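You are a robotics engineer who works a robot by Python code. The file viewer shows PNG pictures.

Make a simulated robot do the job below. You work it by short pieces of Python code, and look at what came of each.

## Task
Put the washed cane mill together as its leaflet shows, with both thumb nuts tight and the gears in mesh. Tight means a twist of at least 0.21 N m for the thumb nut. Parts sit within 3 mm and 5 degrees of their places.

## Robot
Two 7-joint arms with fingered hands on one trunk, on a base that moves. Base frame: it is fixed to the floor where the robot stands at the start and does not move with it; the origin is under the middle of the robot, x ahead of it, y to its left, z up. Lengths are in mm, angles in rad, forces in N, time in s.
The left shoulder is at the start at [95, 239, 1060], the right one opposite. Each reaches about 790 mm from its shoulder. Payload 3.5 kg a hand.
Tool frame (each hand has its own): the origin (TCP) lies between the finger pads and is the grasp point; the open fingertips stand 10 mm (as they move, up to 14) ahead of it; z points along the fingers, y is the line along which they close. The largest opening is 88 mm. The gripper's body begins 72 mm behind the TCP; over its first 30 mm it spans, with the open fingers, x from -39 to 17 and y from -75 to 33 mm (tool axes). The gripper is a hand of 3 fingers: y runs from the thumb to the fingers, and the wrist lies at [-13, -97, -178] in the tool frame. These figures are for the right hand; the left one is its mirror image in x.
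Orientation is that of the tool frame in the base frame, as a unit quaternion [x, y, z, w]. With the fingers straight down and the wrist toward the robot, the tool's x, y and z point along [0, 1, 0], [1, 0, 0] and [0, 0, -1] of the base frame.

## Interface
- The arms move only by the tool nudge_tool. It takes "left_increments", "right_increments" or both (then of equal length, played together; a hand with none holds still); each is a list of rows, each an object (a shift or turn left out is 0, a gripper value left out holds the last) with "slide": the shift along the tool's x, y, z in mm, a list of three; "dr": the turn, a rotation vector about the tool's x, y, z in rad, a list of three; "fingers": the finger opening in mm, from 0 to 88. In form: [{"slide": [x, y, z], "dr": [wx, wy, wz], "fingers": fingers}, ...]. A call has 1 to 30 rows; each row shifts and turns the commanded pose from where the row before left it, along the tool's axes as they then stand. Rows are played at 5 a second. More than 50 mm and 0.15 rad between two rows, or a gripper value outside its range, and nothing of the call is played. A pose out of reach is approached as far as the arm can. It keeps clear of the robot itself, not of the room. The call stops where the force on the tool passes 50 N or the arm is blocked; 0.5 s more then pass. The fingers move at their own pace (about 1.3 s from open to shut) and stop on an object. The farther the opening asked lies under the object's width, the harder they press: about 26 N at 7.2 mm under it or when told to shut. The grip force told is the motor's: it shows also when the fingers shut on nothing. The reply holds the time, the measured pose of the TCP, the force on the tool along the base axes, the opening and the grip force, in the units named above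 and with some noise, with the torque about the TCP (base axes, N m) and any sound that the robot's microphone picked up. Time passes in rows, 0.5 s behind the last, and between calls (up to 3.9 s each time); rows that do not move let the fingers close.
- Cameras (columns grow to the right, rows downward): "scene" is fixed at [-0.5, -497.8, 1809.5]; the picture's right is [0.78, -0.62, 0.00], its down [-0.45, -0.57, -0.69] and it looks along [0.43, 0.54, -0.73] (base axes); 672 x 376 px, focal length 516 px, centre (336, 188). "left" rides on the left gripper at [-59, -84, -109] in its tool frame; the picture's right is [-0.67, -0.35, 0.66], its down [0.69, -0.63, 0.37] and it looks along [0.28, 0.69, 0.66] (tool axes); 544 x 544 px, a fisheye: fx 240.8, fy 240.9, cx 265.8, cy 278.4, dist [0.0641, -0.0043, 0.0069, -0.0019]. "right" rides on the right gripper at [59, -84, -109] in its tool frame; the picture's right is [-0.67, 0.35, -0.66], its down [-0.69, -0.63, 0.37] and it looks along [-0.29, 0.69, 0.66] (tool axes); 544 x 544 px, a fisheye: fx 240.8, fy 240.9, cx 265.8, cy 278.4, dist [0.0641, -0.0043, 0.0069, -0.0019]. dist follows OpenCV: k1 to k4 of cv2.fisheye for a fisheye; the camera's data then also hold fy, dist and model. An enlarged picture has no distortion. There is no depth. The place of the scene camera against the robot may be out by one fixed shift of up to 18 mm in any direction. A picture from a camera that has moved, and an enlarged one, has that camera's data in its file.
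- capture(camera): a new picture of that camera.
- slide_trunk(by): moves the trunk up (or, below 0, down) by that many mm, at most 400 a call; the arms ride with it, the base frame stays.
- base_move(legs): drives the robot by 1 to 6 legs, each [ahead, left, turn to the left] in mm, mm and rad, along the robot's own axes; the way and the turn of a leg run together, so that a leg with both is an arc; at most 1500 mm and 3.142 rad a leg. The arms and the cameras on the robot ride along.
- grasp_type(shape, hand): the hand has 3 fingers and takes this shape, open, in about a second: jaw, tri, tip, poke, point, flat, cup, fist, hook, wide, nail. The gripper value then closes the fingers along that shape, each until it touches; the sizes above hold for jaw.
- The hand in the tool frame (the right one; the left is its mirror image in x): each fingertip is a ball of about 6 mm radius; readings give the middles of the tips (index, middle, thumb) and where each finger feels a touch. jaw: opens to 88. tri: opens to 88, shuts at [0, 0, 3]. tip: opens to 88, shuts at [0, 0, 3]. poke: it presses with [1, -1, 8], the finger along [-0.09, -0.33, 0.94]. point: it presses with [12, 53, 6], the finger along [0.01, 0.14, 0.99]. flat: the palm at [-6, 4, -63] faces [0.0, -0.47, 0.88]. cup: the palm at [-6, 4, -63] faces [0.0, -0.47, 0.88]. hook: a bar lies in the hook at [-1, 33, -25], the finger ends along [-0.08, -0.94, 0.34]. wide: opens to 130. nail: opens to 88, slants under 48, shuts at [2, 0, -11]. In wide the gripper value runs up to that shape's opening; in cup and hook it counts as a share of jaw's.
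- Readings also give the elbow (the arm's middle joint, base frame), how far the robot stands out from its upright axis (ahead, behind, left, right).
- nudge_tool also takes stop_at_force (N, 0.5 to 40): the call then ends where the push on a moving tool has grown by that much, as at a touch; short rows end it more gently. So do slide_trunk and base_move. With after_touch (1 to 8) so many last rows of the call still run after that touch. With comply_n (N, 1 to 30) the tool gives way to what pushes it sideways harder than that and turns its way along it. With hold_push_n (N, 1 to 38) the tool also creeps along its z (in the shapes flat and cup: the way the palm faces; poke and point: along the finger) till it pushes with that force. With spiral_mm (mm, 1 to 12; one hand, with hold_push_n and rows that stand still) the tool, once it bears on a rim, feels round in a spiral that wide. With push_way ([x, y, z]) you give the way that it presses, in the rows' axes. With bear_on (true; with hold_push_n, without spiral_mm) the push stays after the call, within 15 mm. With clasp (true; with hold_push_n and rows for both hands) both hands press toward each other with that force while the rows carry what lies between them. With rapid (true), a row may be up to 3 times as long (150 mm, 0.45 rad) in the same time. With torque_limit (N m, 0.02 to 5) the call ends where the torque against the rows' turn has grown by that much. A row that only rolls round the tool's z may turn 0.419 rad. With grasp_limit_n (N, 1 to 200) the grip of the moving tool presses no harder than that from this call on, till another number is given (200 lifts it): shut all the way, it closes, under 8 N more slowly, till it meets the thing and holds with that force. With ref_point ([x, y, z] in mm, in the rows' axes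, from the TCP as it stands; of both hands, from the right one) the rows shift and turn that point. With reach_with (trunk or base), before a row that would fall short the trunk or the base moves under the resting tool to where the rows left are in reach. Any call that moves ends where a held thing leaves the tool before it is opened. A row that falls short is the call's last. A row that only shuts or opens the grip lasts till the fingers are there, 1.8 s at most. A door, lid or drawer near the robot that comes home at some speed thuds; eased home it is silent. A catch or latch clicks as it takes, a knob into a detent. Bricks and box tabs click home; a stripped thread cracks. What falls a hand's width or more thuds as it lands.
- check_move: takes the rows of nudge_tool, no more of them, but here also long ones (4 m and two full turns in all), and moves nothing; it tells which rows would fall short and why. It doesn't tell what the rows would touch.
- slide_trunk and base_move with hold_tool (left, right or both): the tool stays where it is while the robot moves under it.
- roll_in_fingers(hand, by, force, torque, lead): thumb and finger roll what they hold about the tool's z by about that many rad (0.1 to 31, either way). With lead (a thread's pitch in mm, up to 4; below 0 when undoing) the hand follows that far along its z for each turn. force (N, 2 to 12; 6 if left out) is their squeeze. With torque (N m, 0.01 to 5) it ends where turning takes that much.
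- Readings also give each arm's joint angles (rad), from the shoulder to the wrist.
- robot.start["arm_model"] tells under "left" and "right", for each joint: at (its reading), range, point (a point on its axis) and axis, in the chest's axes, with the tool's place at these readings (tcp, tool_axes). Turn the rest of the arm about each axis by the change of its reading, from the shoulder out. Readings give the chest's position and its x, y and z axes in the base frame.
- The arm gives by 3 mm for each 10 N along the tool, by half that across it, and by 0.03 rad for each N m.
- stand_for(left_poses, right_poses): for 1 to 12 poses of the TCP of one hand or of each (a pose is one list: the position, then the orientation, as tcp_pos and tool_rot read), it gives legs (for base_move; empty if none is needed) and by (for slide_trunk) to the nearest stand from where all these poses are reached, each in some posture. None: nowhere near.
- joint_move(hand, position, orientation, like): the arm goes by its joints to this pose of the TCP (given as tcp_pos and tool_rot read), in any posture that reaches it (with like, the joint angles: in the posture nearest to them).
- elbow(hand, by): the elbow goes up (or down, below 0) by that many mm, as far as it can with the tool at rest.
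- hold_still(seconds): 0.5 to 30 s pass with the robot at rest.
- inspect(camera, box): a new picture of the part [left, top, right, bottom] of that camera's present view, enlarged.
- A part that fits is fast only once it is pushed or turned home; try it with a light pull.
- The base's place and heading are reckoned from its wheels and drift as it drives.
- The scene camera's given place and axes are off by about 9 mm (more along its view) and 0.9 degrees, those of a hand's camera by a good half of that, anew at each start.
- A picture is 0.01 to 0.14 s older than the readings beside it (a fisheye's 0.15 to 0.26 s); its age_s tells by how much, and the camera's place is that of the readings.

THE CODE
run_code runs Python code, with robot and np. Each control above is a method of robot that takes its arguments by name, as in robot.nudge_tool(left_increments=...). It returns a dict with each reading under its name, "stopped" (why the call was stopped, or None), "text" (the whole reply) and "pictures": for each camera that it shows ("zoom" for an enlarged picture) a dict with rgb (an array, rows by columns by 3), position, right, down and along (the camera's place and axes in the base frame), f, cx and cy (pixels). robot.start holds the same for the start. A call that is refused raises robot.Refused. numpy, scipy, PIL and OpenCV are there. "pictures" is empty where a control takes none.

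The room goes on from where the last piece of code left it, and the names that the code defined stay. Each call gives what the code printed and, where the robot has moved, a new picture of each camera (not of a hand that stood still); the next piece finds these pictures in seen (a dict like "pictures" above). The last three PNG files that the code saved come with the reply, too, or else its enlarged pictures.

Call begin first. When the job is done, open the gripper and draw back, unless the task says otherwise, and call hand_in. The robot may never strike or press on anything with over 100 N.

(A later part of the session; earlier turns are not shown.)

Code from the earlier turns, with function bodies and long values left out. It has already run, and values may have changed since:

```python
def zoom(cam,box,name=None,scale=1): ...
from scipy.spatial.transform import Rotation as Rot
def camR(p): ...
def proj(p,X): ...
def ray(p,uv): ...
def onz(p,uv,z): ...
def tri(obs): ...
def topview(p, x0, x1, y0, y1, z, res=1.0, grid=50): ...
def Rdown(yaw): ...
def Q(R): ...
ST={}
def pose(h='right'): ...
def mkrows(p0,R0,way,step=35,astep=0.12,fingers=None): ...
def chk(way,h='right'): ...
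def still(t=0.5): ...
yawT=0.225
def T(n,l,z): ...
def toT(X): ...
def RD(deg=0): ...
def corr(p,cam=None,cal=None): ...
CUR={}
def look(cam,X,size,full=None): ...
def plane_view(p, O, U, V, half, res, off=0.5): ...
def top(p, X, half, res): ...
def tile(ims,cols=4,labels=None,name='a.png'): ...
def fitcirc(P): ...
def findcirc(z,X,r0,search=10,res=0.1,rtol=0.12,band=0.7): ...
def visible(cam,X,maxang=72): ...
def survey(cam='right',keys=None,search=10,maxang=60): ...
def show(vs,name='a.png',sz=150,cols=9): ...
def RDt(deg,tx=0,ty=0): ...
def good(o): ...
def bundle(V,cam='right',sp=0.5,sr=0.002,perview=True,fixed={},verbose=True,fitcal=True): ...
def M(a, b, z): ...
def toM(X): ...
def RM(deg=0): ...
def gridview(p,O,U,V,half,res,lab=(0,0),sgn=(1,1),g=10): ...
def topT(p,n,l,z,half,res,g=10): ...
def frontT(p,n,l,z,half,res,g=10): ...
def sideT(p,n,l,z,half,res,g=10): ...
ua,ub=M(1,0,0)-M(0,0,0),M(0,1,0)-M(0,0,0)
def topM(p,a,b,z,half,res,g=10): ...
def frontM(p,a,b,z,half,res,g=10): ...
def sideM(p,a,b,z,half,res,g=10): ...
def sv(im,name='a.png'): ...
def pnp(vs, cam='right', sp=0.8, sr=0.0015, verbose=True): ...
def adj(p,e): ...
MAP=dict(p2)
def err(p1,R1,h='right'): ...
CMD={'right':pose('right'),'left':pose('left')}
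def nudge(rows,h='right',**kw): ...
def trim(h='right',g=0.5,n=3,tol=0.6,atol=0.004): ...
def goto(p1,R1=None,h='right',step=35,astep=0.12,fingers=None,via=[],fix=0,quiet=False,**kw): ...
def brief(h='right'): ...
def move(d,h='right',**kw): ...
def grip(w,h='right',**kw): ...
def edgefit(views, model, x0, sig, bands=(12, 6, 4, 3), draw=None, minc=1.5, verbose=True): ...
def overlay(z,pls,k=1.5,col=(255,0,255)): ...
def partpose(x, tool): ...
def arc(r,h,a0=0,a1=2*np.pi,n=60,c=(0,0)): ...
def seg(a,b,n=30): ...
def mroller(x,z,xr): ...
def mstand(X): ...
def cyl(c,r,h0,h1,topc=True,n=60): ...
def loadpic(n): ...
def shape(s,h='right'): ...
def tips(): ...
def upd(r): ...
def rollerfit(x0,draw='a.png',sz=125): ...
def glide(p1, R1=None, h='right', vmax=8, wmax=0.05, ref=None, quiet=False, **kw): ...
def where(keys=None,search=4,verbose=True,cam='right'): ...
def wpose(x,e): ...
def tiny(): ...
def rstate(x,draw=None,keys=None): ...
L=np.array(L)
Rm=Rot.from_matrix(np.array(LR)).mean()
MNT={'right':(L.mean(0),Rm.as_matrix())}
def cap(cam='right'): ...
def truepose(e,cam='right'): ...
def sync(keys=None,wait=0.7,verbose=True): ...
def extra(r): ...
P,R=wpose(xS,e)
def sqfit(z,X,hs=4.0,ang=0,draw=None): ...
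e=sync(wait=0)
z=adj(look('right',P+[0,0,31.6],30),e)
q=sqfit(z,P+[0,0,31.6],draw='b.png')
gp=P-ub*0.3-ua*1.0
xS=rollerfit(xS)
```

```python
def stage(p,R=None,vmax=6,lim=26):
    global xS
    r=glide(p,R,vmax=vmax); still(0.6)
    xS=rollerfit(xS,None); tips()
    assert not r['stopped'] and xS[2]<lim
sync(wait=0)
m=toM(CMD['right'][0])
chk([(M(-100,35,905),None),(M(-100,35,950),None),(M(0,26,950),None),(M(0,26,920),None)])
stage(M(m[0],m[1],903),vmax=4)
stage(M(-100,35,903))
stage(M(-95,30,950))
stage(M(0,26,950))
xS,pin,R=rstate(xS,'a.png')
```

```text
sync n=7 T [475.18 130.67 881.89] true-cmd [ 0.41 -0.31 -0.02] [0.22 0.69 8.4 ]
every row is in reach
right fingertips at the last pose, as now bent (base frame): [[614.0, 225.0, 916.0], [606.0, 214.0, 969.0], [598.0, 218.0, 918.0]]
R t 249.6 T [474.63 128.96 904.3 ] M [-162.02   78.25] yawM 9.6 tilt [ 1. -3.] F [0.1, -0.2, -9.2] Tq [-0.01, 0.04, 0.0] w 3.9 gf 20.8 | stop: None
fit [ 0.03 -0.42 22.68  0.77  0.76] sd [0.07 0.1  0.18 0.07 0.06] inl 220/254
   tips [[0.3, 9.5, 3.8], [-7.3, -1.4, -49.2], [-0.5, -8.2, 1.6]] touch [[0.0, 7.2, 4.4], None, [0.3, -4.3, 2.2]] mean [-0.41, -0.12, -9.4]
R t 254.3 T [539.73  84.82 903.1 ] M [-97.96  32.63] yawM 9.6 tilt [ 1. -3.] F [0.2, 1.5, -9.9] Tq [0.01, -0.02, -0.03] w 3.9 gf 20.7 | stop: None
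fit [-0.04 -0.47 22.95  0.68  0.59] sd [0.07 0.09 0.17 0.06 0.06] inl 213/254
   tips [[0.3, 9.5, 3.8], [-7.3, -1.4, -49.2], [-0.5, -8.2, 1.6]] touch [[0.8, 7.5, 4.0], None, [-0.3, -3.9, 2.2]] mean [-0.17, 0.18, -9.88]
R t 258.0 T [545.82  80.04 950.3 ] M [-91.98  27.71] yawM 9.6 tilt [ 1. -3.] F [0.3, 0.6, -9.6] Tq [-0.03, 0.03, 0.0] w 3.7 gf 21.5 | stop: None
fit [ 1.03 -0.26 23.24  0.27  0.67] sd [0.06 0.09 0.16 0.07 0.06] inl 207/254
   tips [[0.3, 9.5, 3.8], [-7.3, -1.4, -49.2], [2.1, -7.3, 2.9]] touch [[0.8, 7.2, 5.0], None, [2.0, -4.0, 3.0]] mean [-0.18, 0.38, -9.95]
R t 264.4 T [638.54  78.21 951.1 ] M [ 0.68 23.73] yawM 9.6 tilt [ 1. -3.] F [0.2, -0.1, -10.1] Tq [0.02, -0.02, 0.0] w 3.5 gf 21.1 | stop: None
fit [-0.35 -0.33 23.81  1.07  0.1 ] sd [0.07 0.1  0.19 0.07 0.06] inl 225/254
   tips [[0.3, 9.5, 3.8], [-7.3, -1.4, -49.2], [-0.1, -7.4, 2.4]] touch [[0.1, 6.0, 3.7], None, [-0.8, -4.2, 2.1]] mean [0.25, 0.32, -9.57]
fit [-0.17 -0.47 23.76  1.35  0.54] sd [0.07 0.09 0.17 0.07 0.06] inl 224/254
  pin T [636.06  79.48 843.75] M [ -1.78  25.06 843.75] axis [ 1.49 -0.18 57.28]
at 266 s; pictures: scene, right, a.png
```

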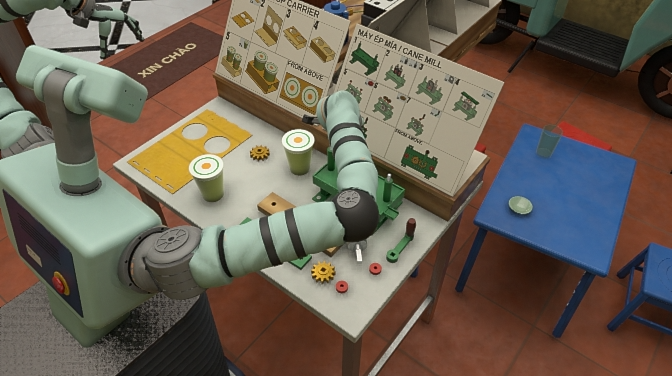

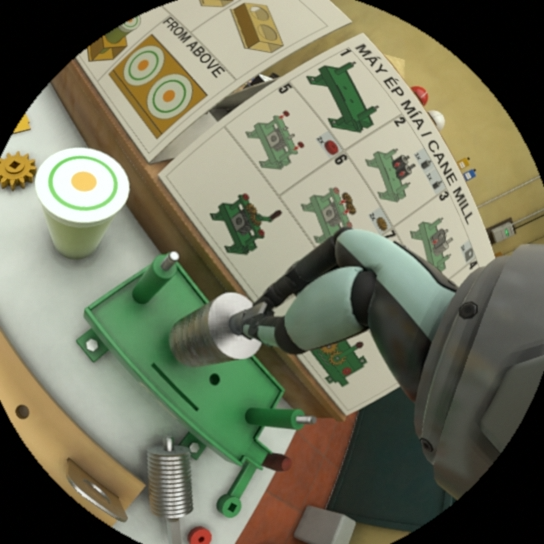

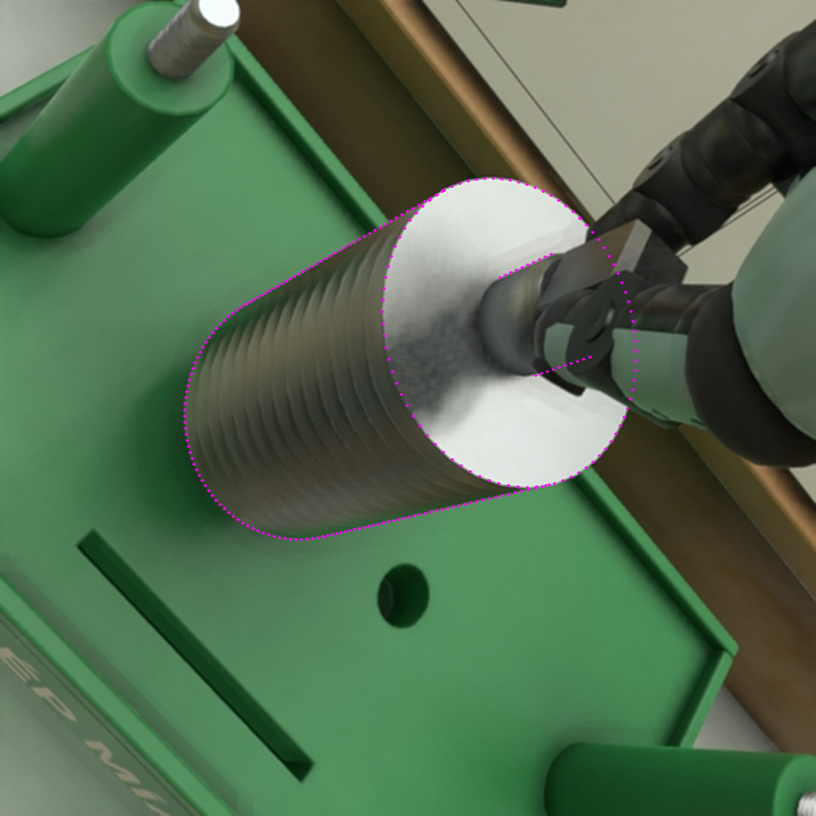

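```python
H=MAP['holeL']
d=H-pin; d[2]+=3.5; glide(CMD['right'][0]+d,vmax=2); xS,pin,R=rstate(xS)
for i in range(3):
    d=H-pin; d[2]=0
    if np.linalg.norm(d)<1.0: break
    glide(CMD['right'][0]+0.6*d,vmax=1,quiet=True); xS,pin,R=rstate(xS)
r=move([0,0,-12],step=1.5,stop_at_force=4)
xS,pin,R=rstate(xS,'a.png'); tips()
```

```text
R t 267.6 T [640.58  79.49 943.3 ] M [ 2.74 24.96] yawM 9.6 tilt [ 1. -3.] F [-0.1, 0.3, -10.0] Tq [-0.03, 0.0, -0.01] w 3.5 gf 20.9 | stop: None
fit [-0.44 -0.47 23.91  1.42 -0.13] sd [0.07 0.1  0.18 0.07 0.06] inl 221/254
  pin T [637.73  79.49 834.12] M [ -0.11  25.03 834.12] axis [ 1.44  0.48 57.28]
fit [-0.22 -0.43 23.85  1.18  0.43] sd [0.07 0.09 0.17 0.07 0.06] inl 225/254
  pin T [637.46  80.9  832.87] M [ -0.35  26.45 832.87] axis [ 1.29 -0.12 57.29]
R t 271.7 T [640.57  79.9  929.  ] M [ 2.74 25.38] yawM 9.6 tilt [ 1. -3.] F [0.2, -0.2, -10.2] Tq [0.02, 0.0, 0.02] w 3.5 gf 20.8 | stop: None
fit [ 0.07 -0.47 23.98  1.25  0.02] sd [0.08 0.1  0.2  0.07 0.07] inl 214/254
  pin T [637.84  80.99 820.87] M [  0.03  26.53 820.87] axis [ 1.31  0.3  57.28]
   tips [[0.3, 9.5, 3.8], [-7.3, -1.4, -49.2], [1.4, -6.8, 2.0]] touch [[0.5, 6.6, 3.7], None, [0.9, -4.1, 2.8]] mean [-0.18, -0.1, -9.9]
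at 272 s; pictures: scene, right, a.png
```

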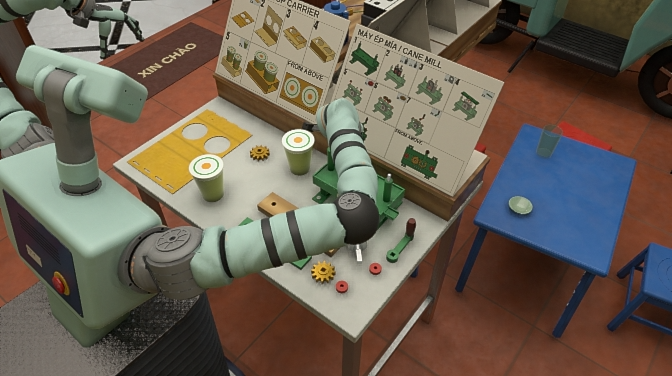

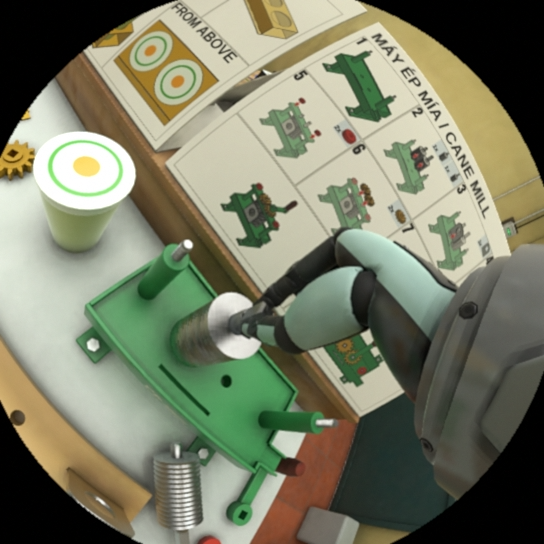

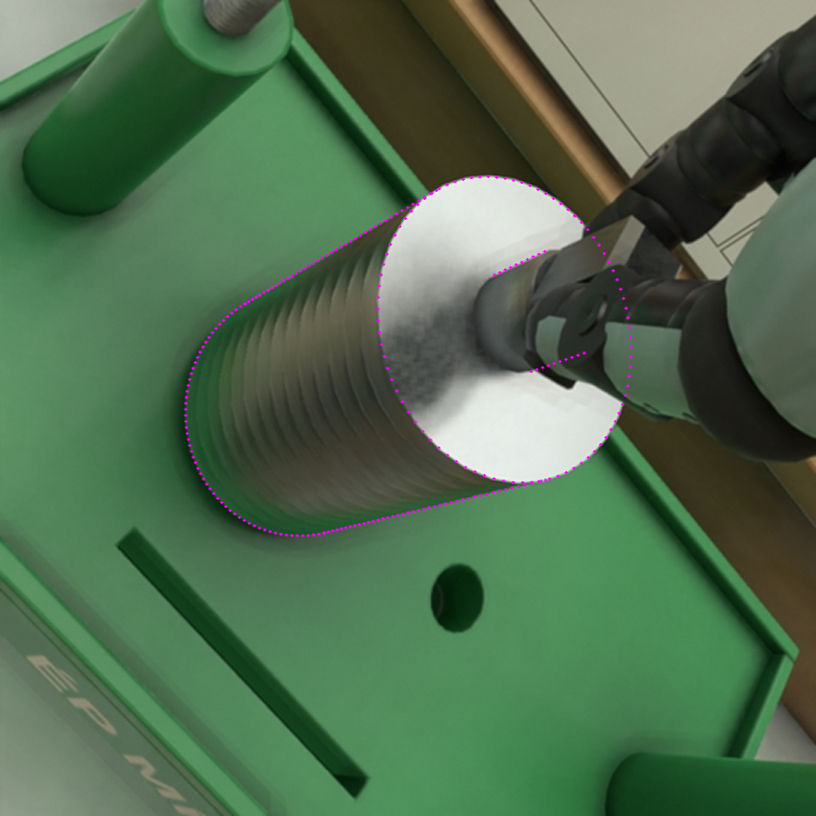

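```python
move(-ua*1.8,step=1,quiet=True)
move([0,0,-9],step=1.5,stop_at_force=8)
grip(28); move([0,0,30],step=8,quiet=True); e=sync()
x=rollerfit([0,0,54,0,0],None); P,R=wpose(x,e); print('roller M',toM(P),toT(R[:,2])*57.3)
z=adj(look('right',P+[0,0,31.6],30),e); q=sqfit(z,P+[0,0,31.6],ang=10)
MAP.pop('holeL'); 
z=adj(look('right',M(0,10,870),160),e); sv(z['rgb'])
```

```text
> stopped in row 6 (right hand): the force on the tool changed by as much as was asked; the commanded pose now lies on the row's line, as far along as the tool got
R t 274.9 T [639.39  80.58 924.2 ] M [ 1.58 26.08] yawM 9.6 tilt [ 1. -3.] F [-1.6, -0.3, -6.3] Tq [-0.04, 0.02, -0.01] w 3.7 gf 20.9 | stop: stopped in row 6 (right hand): the force on the tool changed by as much as was asked; the commanded pose now lies on the row's line, as far along as the tool got
R t 278.0 T [639.73  80.71 924.2 ] M [ 1.92 26.2 ] yawM 9.6 tilt [ 2. -1.] F [-0.2, -0.1, 0.7] Tq [-0.02, 0.04, -0.01] w 26.7 gf 0.0 | stop: None
  sync n=5 T [637.68  80.97 952.56] true-cmd [-1.71  0.4  -1.64] [ 0.99 -0.21  0.37]
fit [-0.19 -0.36 52.39  0.01  0.12] sd [0.07 0.1  0.22 0.06 0.06] inl 230/254
roller M [ -0.43  26.17 900.17] [ 0.01 -0.   57.3 ]
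fit [ 0.32 -0.07  9.92  3.94] sd [0.02 0.02 0.42 0.01] inl 60/60
at 280 s; pictures: scene, right, a.png
```

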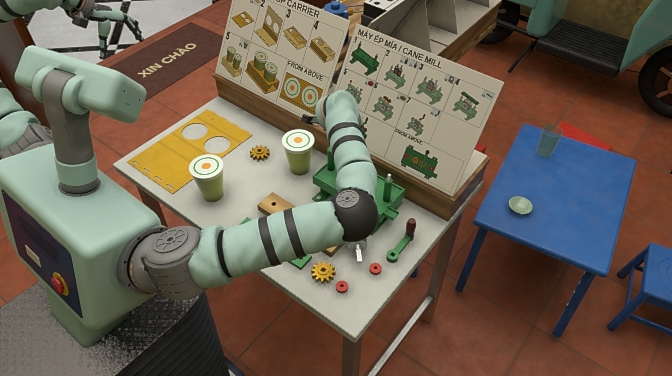

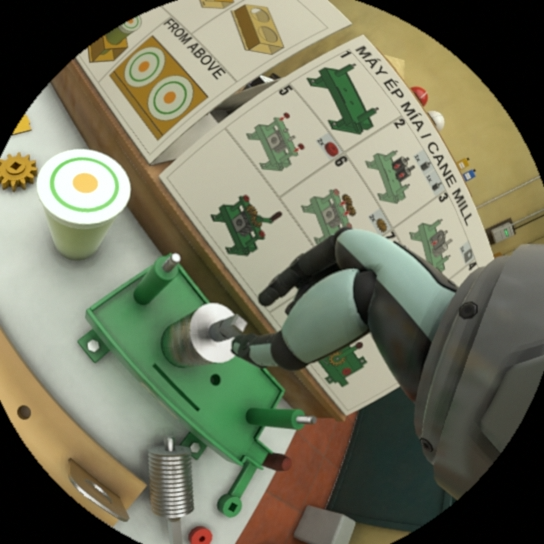

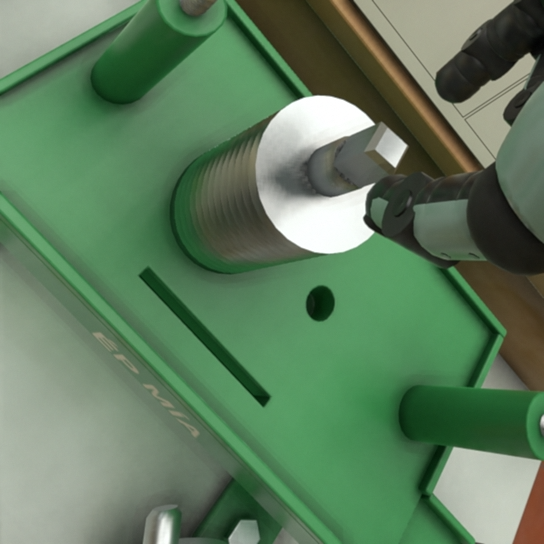

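```python
goto(T(500,-60,900),RM(-20),via=[(M(0,26,990),RM(5)),(T(510,-40,980),RM(-20))],fingers=60); e=sync()
zr=[adj(look('right',T(520,-38,785),150),e)]; zq=[adj(look('right',T(483,-71,785),60),e)]
way=[(T(478,-76,850),RM(-47))]; chk(way)
goto(*way[0]); e=sync()
zr.append(adj(look('right',T(520,-38,785),150),e)); zq.append(adj(look('right',T(483,-71,785),60),e))
def lypose(x):
    # x: n,l,z of the body's shaft end; heading of the shaft (deg, T); rise (deg); roll (deg)
    h=yawT+np.radians(x[3]); el=np.radians(x[4]); w=np.array([np.cos(h)*np.cos(el),np.sin(h)*np.cos(el),np.sin(el)])
    v=np.array([-np.sin(h),np.cos(h),0]); u=np.cross(v,w); R=np.c_[u,v,w]@Rot.from_rotvec([0,0,np.radians(x[5])]).as_matrix()
    return T(*x[:3]),R
def rollerlines(c,top=49.6,body=True):
    o=[]
    if body:
        a=np.arctan2(c[1],c[0]); d=np.arccos(min(1,24/np.hypot(c[0],c[1])))
        for s in(-1,1): o.append(seg([23.5*np.cos(a+s*d),23.5*np.sin(a+s*d),-69],[23.5*np.cos(a+s*d),23.5*np.sin(a+s*d),-1],30))
        o.append(arc(24,0,n=80) if c[2]>0 else arc(24,0,a-d,a+d,40))
        if c[2]>-70: o.append(arc(23,-70,a-d,a+d,40))
        else: o.append(arc(23,-70,n=80))
    for sx,sy in((1,1),(1,-1),(-1,1),(-1,-1)):
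        if sx*c[0]>5.5 or sy*c[1]>5.5: o.append(seg([5.5*sx,5.5*sy,14],[5.5*sx,5.5*sy,top-2.5],25))
    for (ux,uy) in((1,0),(-1,0),(0,1),(0,-1)):
        if c[2]>top or ux*c[0]+uy*c[1]>5.5: o.append(seg([4*ux-3.3*uy,4*uy-3.3*ux,top],[4*ux+3.3*uy,4*uy+3.3*ux,top],10))
    return o
def mly(body=True):
    def m(x,z,xr):
        P,R=lypose(x); Pr,Rr=lypose(xr); c=Rr.T@(z['position']-Pr)
        return [P+p@R.T for p in rollerlines(c,body=body)]
    return m
x0=[505,-50,785,-136,0,0]
tile([overlay(z,mly()(x0,z,x0),1) for z in zr+zq],2)
```

```text
R t 282.6 T [497.7  -60.26 899.9 ] M [-143.33 -111.44] yawM -20.4 tilt [1. 1.] F [-0.1, 1.1, 0.0] Tq [0.0, -0.01, -0.02] w 62.4 gf 0.0 | stop: None
  sync n=6 T [497.4  -61.5  900.99] true-cmd [-2.6  -1.5   0.99] [ 2.19 -0.47 -5.09]
every row is in reach
right fingertips at the last pose, as now bent (base frame): [[515.0, 14.0, 845.0], [480.0, 29.0, 889.0], [455.0, 53.0, 846.0]]
R t 284.4 T [478.42 -76.36 849.4 ] M [-162.97 -127.1 ] yawM -47.1 tilt [2. 5.] F [-0.7, 0.6, -0.7] Tq [0.03, 0.01, -0.01] w 62.4 gf 0.0 | stop: None
  sync n=6 T [478.54 -76.18 848.36] true-cmd [ 0.54 -0.18 -1.64] [ 3.97 -2.19  3.12]
at 285 s; pictures: scene, right, a.png
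```

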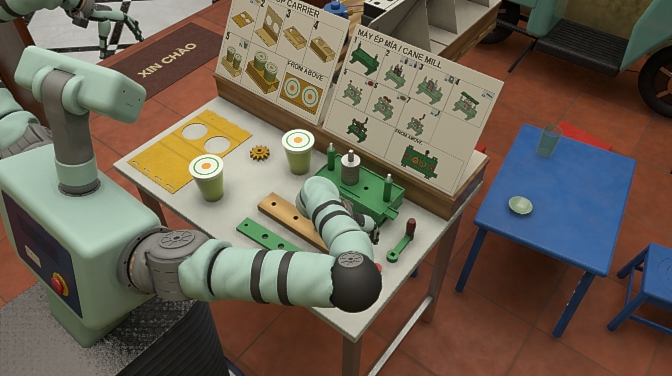

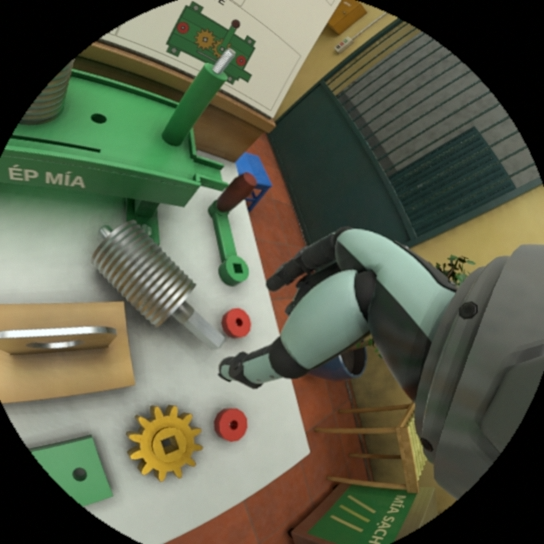

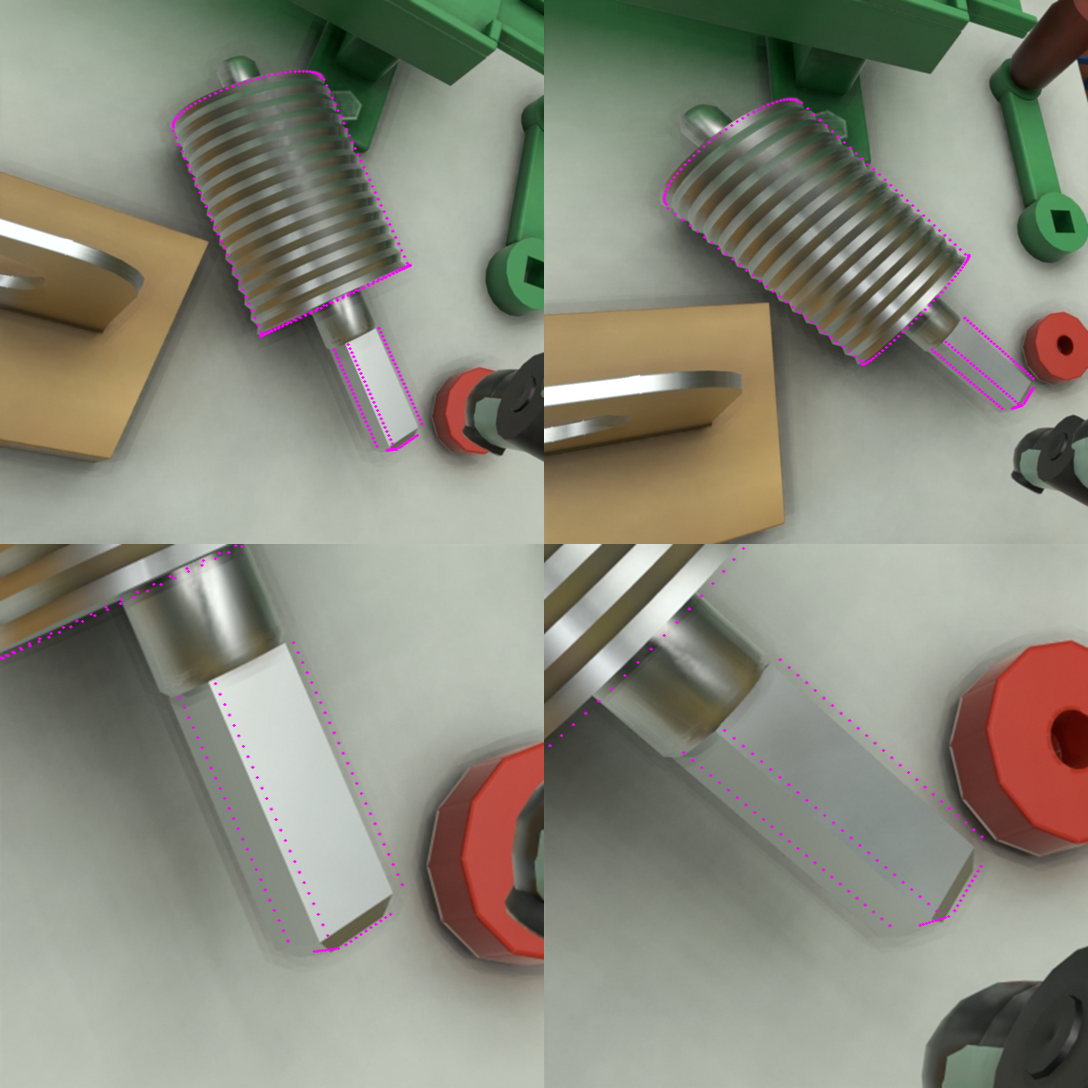

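```python
xl=edgefit(zr+zq,mly(),[505,-49.5,785,-136.8,0,0],[2,2,2,2,1,8],bands=(8,5,3,3),minc=1.0)
P,R=lypose(xl); w=R[:,2]
print('pin',toT(P-84*w),'tip',toT(P+49.6*w))
sv(np.hstack([overlay(zq[0],mly()(xl,zq[0],xl),1),topT(zr[0],520,-35,785,(70,68),0.25)[:544]]))
print(ST['right_joint angles'],ST['right_elbow'])
```

```text
fit [ 504.75  -49.    784.78 -136.87    0.09   -3.07] sd [0.03 0.04 0.08 0.05 0.07 0.17] inl 597/1020
pin [566.06   8.42 784.65] tip [468.56 -82.91 784.86]
[1.557, 1.585, -1.511, 2.269, -2.752, 1.731, -1.689] [283.6, -173.2, 1125.7]
at 285 s; pictures: a.png
```

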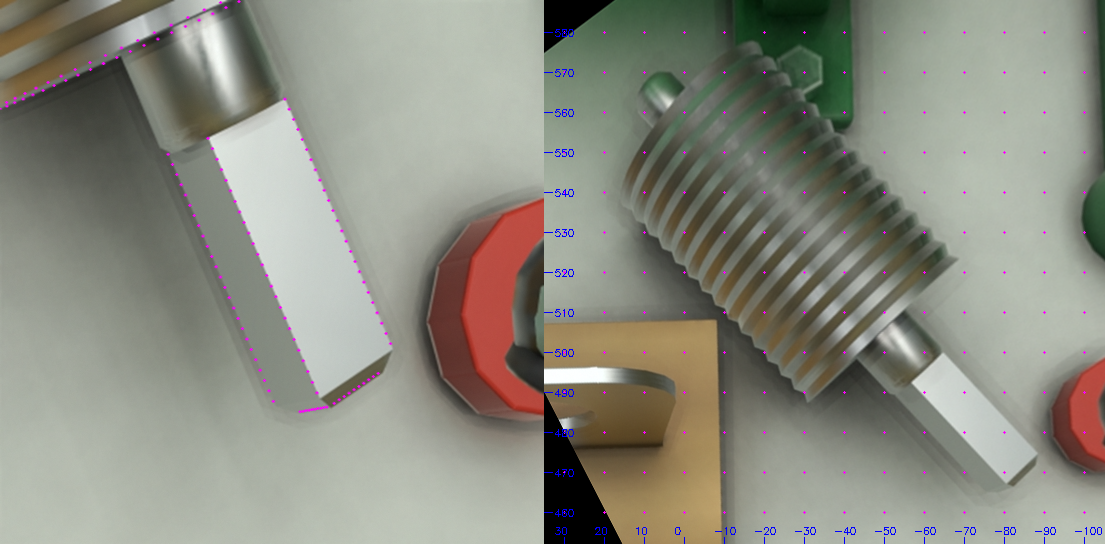

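```python
ZT=760.8; up=np.array([0,0,1.]); wh=np.array([w[0],w[1],0]); wh/=np.linalg.norm(wh)
Crim=P-70*w; Crim[2]=ZT; SP=23.0; yawP=xl[3]+90
side=np.cross(up,wh)  # away from the rack
print(toT(side))
def pinch(th,drag):
    t=np.radians(th); ax=np.cos(t)*wh+np.sin(t)*up; pe=-np.sin(t)*wh+np.cos(t)*up
    C=Crim+drag*wh+side*min(drag,20)/10
    t0=np.arctan2(19,14)
    if t<=t0: return C+(70+SP)*ax+(24-0.7)*pe
    return C-wh*np.hypot(19,14)+(84+SP)*ax+(5-0.7)*pe
REF=np.array([0,1.0,3.0])
def handat(th,drag):
    R=RDt(yawP,0,max(0,35-th)); return pinch(th,drag)-R@REF,R
plan=[(0,0),(10,10),(22,22),(35,35),(50,38),(65,40),(78,40),(90,40)]
for a in plan: print(a,toT(handat(*a)[0]))
p0,R0=handat(0,0)
chk([(p0+[0,0,45],R0),(p0,R0)]+[handat(*a) for a in plan[1:]])
```

```text
[ 0.68 -0.73  0.  ]
(0, 0) [486.03 -65.17 786.56]
(10, 10) [483.73 -68.7  802.61]
(22, 22) [483.42 -70.36 820.16]
(35, 35) [485.14 -68.75 836.23]
(50, 38) [498.19 -56.52 850.02]
(65, 40) [514.4  -41.34 862.59]
(78, 40) [531.39 -25.42 869.36]
(90, 40) [547.7  -10.15 870.8 ]
right hand would fall short: row 2, 3, 4, 5 (row 2: joint 5 at its end (1 is at the shoulder); short by 9.0 mm and 0.227 rad; another posture of the arm reaches the last pose; with reach_with the robot looks for a place from which the rows are in reach)
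right fingertips at the last pose, as now bent (base frame): [[568.0, 95.0, 865.0], [532.0, 111.0, 909.0], [508.0, 135.0, 866.0]]
at 285 s; pictures: scene
```

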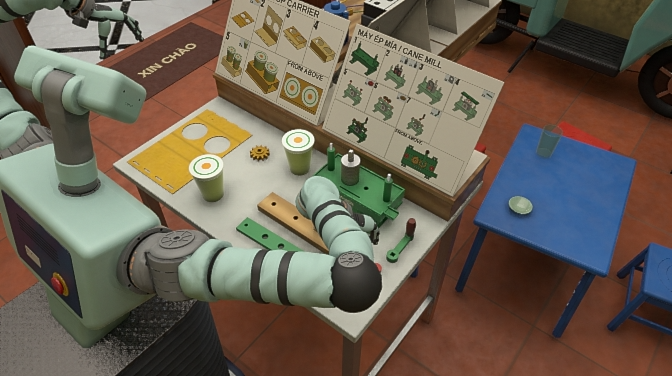

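```python
def tilt_at(th): return A0-th if th<=35 else (A0-35)*(90-th)/55
def handat(th,drag):
    R=RDt(yawP,0,tilt_at(th)); return pinch(th,drag)-R@REF,R
for A0 in (25,18,12):
    p0,R0=handat(0,0); print(A0)
    chk([(p0+[0,0,45],R0),(p0,R0)]+[handat(*a) for a in plan[1:]])
tiny()
```

```text
25
right hand would fall short: row 1, 2, 3 (row 1: joint 5 at its end (1 is at the shoulder); short by 5.0 mm and 0.07 rad; another posture of the arm reaches the last pose; with reach_with the robot looks for a place from which the rows are in reach)
right fingertips at the last pose, as now bent (base frame): [[568.0, 95.0, 865.0], [532.0, 111.0, 909.0], [508.0, 135.0, 866.0]]
18
right hand would fall short: row 2, 3 (row 2: joint 5 at its end (1 is at the shoulder); short by 44.0 mm and 0.0 rad; another posture of the arm reaches the last pose; with reach_with the robot looks for a place from which the rows are in reach)
right fingertips at the last pose, as now bent (base frame): [[568.0, 95.0, 865.0], [532.0, 111.0, 909.0], [508.0, 135.0, 866.0]]
12
every row is in reach
right fingertips at the last pose, as now bent (base frame): [[568.0, 95.0, 865.0], [532.0, 111.0, 909.0], [508.0, 135.0, 866.0]]
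at 285 s; pictures: scene, a.png
```

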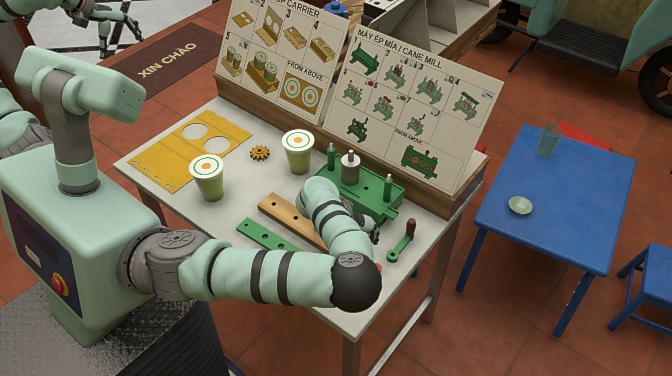

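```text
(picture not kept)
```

```python
A0=10; p0,R0=handat(0,0)
goto(p0+[0,0,22],R0,fingers=24,step=12); sync()
goto(p0,R0,step=5,stop_at_force=4); e=sync()
pt,Rt=truepose(e); print('shaft point in tool',Rt.T@(pinch(0,0)-pt), ST['right_joint angles'])
z=adj(look('right',pinch(0,0),70),e); sv(overlay(z,mly()(xl,z,xl),1.3))
```

```text
R t 286.5 T [490.02 -63.32 809.8 ] M [-151.07 -114.33] yawM -48.2 tilt [ 96. 141.] F [-0.6, -0.6, 0.4] Tq [-0.01, -0.02, -0.03] w 23.4 gf 0.0 | stop: None
  sync n=3 T [488.3  -63.26 808.87] true-cmd [ 1.4   1.09 -0.18] [-3.91 -0.09 -0.87]
R t 288.7 T [489.   -64.22 786.3 ] M [-152.12 -115.2 ] yawM -48.2 tilt [ 98. 143.] F [-0.2, -0.4, -0.6] Tq [-0.02, 0.0, -0.02] w 23.2 gf 0.0 | stop: None
  sync n=3 T [487.14 -64.29 787.64] true-cmd [0.24 0.07 0.59] [-4.67 -0.68 -0.93]
shaft point in tool [-0.31  0.88  3.55] [1.871, 1.442, -2.161, 2.22, -2.866, 1.33, -1.082]
at 289 s; pictures: scene, right, a.png
```

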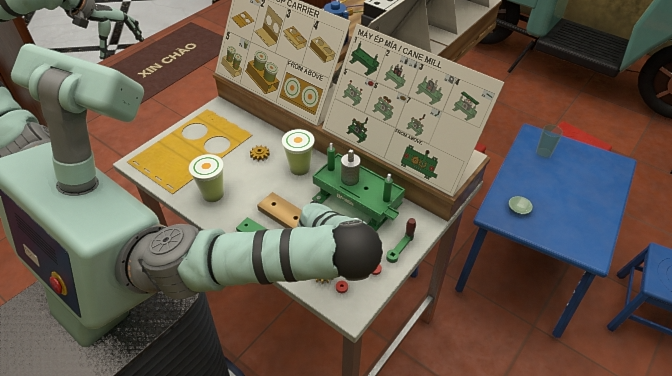

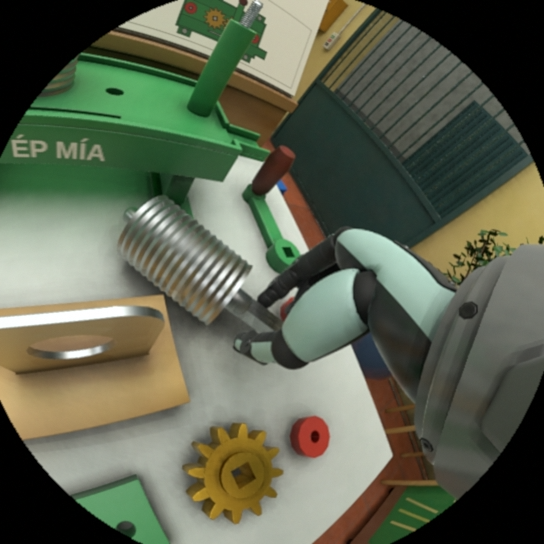

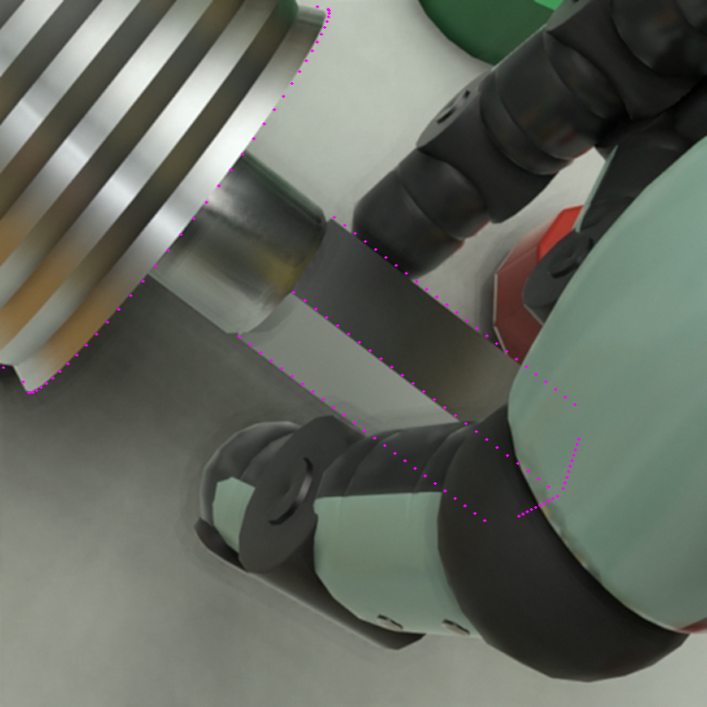

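```python
move([0,0,-0.8],quiet=True)
for f in (8,15,21):
    grip(0,grasp_limit_n=f); still(0.5); tips()
def lystate(th,drag,draw='a.png'):
    global xl
    still(0.6); e,v=where(verbose=False); pt,Rt=truepose(e)
    t=np.radians(th); ax=np.cos(t)*wh+np.sin(t)*up
    P0=pt+Rt@REF-LY['s']*ax
    z1=adj(look('right',P0-15*ax,135),e); z2=adj(look('right',pt+Rt@REF,65),e)
    xl=edgefit([z1,z2],mly(),[*toT(P0),xl[3],th,xl[5]],[2,2,2,3,3,5],bands=(14,9,5,3),minc=1.0)
    P,R=lypose(xl); c=R.T@(pt+Rt@REF-P); LY['s']=c[2]
    print('  pinch in roller frame',c,'pin',toT(P-84*R[:,2]),'F',ST['right_mean force'])
    if draw: tile([overlay(z,mly()(xl,z,xl),1.1) for z in(z1,z2)],2,name=draw)
    return P,R,e
LY={'s':SP}
lystate(0,0,None)
def arcmove(a,b,n=14):
    s=(1-np.cos(np.pi*np.arange(1,n+1)/n))/2; a=np.array(a,float); b=np.array(b,float)
    p0,R0=CMD['right']; pa,Ra=handat(*a); way=[]
    for t in s:
        p,R=handat(*(a+(b-a)*t)); way.append((p+p0-pa,R@Ra.T@R0))
    r=nudge(mkrows(p0,R0,way,49,0.149)); brief(); return r
arcmove(plan[0],plan[1]); lystate(*plan[1]); tips()
```

```text
R t 291.7 T [487.21 -64.42 788.1 ] M [-153.92 -115.36] yawM -48.3 tilt [ 96. 139.] F [-0.9, 0.3, -0.3] Tq [-0.04, 0.0, -0.04] w 8.1 gf 7.8 | stop: None
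   tips [[1.5, 13.3, 2.9], [-6.4, -2.8, -47.1], [0.1, -5.6, 2.0]] touch [[1.2, 9.5, 3.0], None, [0.3, -2.0, 2.7]] mean [-0.45, -0.9, -0.07]
R t 292.6 T [487.54 -64.29 787.8 ] M [-153.58 -115.24] yawM -48.2 tilt [ 98. 142.] F [0.0, 0.0, -0.4] Tq [0.0, 0.01, 0.02] w 9.3 gf 14.5 | stop: None
   tips [[0.2, 11.9, 3.2], [-7.4, -2.7, -49.2], [0.2, -4.3, 1.6]] touch [[1.2, 9.5, 2.6], None, [-0.2, -2.6, 1.3]] mean [-0.26, -0.65, -0.21]
R t 293.6 T [487.52 -64.39 787.8 ] M [-153.6  -115.34] yawM -48.2 tilt [ 99. 141.] F [0.7, 0.0, -0.2] Tq [0.04, 0.03, 0.01] w 8.3 gf 20.9 | stop: None
   tips [[0.3, 11.5, 3.2], [-7.4, -2.7, -49.2], [1.2, -5.1, 1.8]] touch [[0.0, 10.6, 3.1], None, [1.3, -2.0, 2.7]] mean [0.16, -0.34, -0.06]
fit [ 506.41  -50.3   783.6  -136.84   -0.64   -8.87] sd [0.07 0.06 0.11 0.1  0.11 0.51] inl 195/470
  pinch in roller frame [-0.13 -1.43 23.71] pin [567.67   7.16 784.54] F [-0.25, -0.41, 0.11]
R t 297.6 T [486.   -67.02 801.  ] M [-155.19 -117.93] yawM -48.4 tilt [-0.  4.] F [0.0, 0.0, -3.6] Tq [0.04, 0.0, -0.03] w 8.0 gf 21.5 | stop: None
fit [ 504.57  -52.89  793.88 -137.1     8.11   -9.69] sd [0.06 0.07 0.1  0.09 0.1  0.46] inl 199/470
  pinch in roller frame [-0.26 -1.26 24.16] pin [565.49   3.71 782.03] F [0.3, 0.78, -4.21]
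   tips [[0.3, 11.5, 3.2], [-7.4, -2.7, -49.2], [1.2, -5.1, 1.8]] touch [[0.9, 10.4, 3.1], None, [1.2, -1.2, 2.3]] mean [0.3, 0.78, -4.21]
at 298 s; pictures: scene, right, a.png
```

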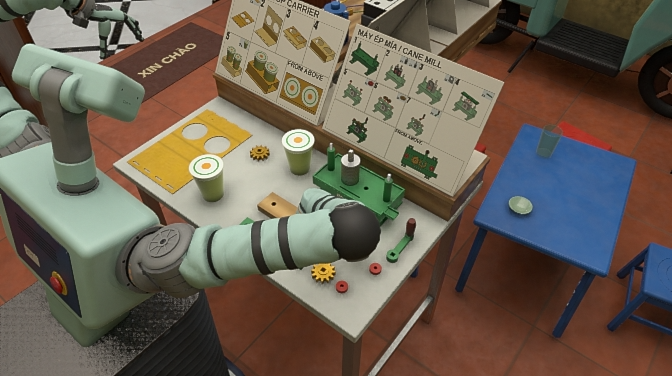

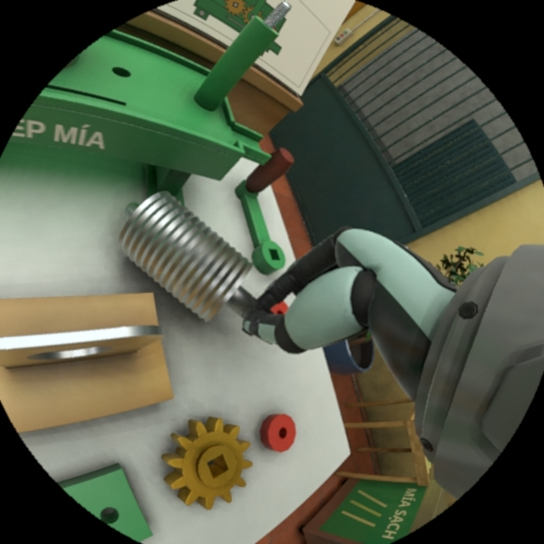

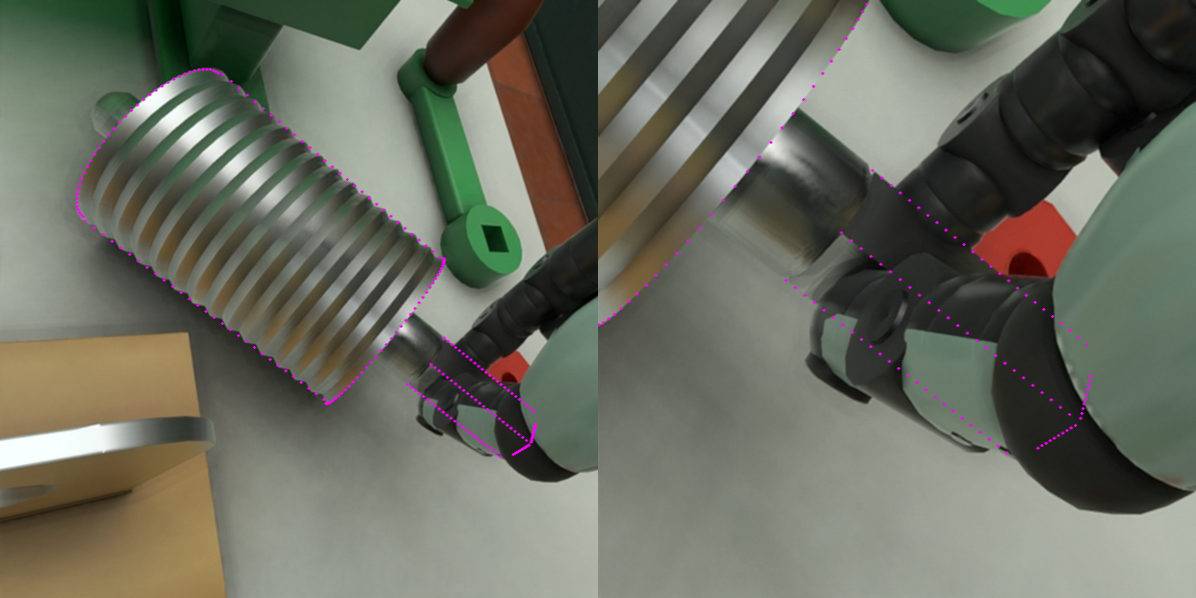

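```python
arcmove(plan[1],plan[2]); lystate(plan[2][0]-2,plan[2][1],None); tips()
assert abs(LY['s']-24)<4
arcmove(plan[2],plan[3]); lystate(plan[3][0]-2,plan[3][1]); tips()
```

```text
R t 301.2 T [485.17 -69.29 819.1 ] M [-156.07 -120.18] yawM -48.1 tilt [-117. -173.] F [0.9, 0.9, -4.2] Tq [0.06, 0.02, -0.03] w 8.0 gf 20.6 | stop: None
fit [ 502.44  -56.08  807.29 -137.16   20.64   -9.81] sd [0.05 0.08 0.12 0.11 0.11 0.57] inl 177/470
  pinch in roller frame [-0.25 -1.11 24.66] pin [560.08  -2.62 777.68] F [0.29, 0.78, -3.67]
   tips [[1.2, 12.3, 2.5], [-7.4, -2.7, -49.2], [1.2, -5.1, 1.8]] touch [[0.5, 8.8, 2.0], None, [1.2, -2.0, 2.4]] mean [0.29, 0.78, -3.67]
R t 304.7 T [486.14 -66.85 836.  ] M [-155.04 -117.76] yawM -48.4 tilt [-235. -350.] F [1.3, 2.5, -4.9] Tq [0.0, 0.01, 0.03] w 7.7 gf 20.8 | stop: None
fit [ 501.02  -55.49  818.94 -137.23   33.81   -7.35] sd [0.04 0.07 0.07 0.09 0.08 0.46] inl 192/470
  pinch in roller frame [-0.66 -0.85 24.79] pin [552.25  -8.1  772.2 ] F [1.16, 1.32, -4.44]
   tips [[1.2, 12.3, 2.5], [-7.4, -2.7, -49.2], [1.0, -6.0, 2.6]] touch [[0.9, 9.1, 3.5], None, [1.5, -2.2, 3.0]] mean [1.16, 1.32, -4.44]
at 305 s; pictures: scene, right, a.png
```

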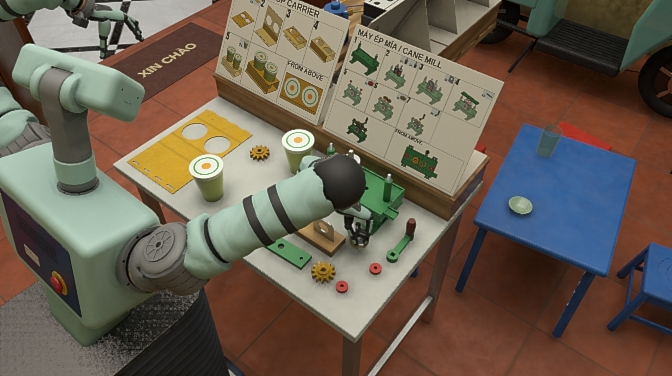

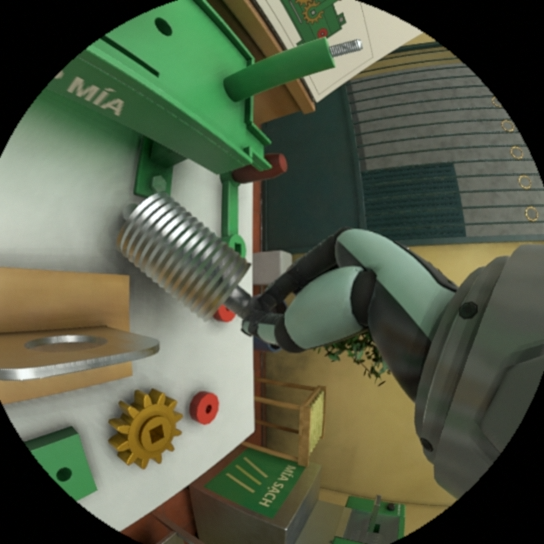

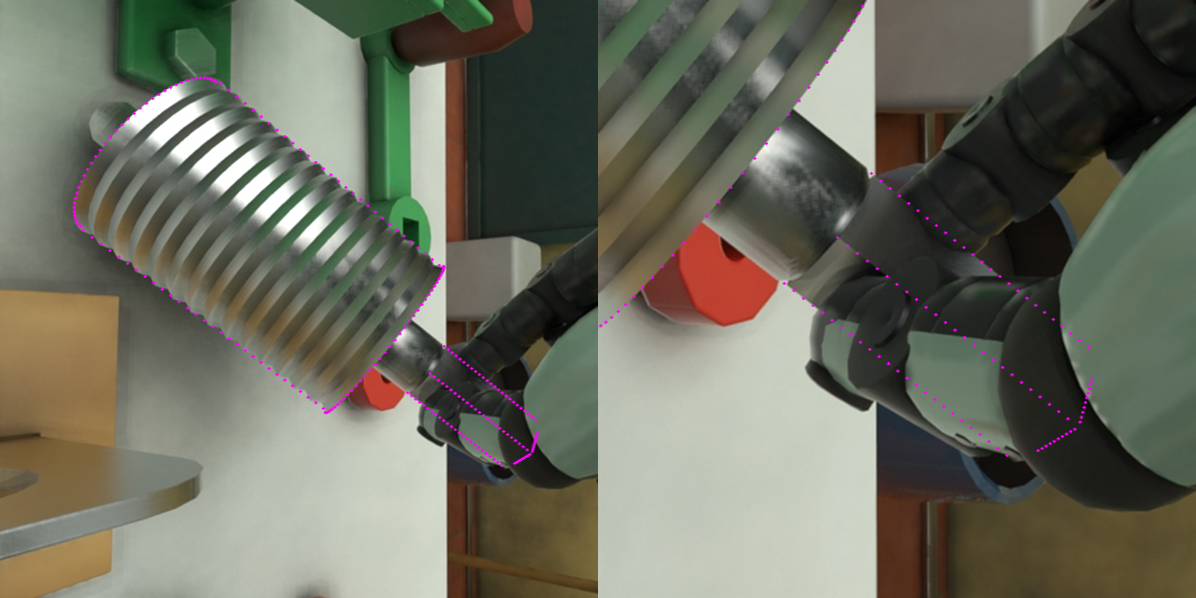

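```python
arcmove(plan[3],(42,37),10); lystate(41,0,None); tips()
arcmove((42,37),plan[4],10); P,R,e=lystate(49,0); tips()
```

```text
R t 307.6 T [491.96 -62.95 842.1 ] M [-149.13 -114.  ] yawM -48.1 tilt [-210. -312.] F [0.3, 1.2, -4.5] Tq [-0.01, 0.04, -0.02] w 7.7 gf 20.7 | stop: None
fit [ 504.79  -52.41  823.   -135.9    37.7    -8.45] sd [0.04 0.09 0.11 0.12 0.11 0.44] inl 178/470
  pinch in roller frame [-1.21 -1.3  24.03] pin [552.52  -6.16 771.63] F [0.78, 0.93, -4.68]
   tips [[1.2, 12.3, 2.5], [-7.4, -2.7, -49.2], [1.0, -6.0, 2.6]] touch [[0.6, 9.4, 3.5], None, [1.2, -2.4, 3.0]] mean [0.78, 0.93, -4.68]
R t 310.5 T [498.91 -56.33 848.9 ] M [-142.03 -107.54] yawM -48.3 tilt [-177. -260.] F [1.2, 0.3, -2.9] Tq [-0.03, 0.04, 0.01] w 7.7 gf 21.3 | stop: None
fit [ 510.74  -45.91  828.41 -137.12   47.18   -7.1 ] sd [0.03 0.08 0.08 0.07 0.05 0.37] inl 272/550
  pinch in roller frame [ 0.12  0.03 23.93] pin [552.59  -7.06 766.8 ] F [0.82, 0.73, -4.35]
   tips [[1.2, 12.3, 2.5], [-7.4, -2.7, -49.2], [1.0, -6.0, 2.6]] touch [[0.8, 9.3, 3.9], None, [1.6, -2.2, 2.3]] mean [0.82, 0.73, -4.35]
at 311 s; pictures: scene, right, a.png
```

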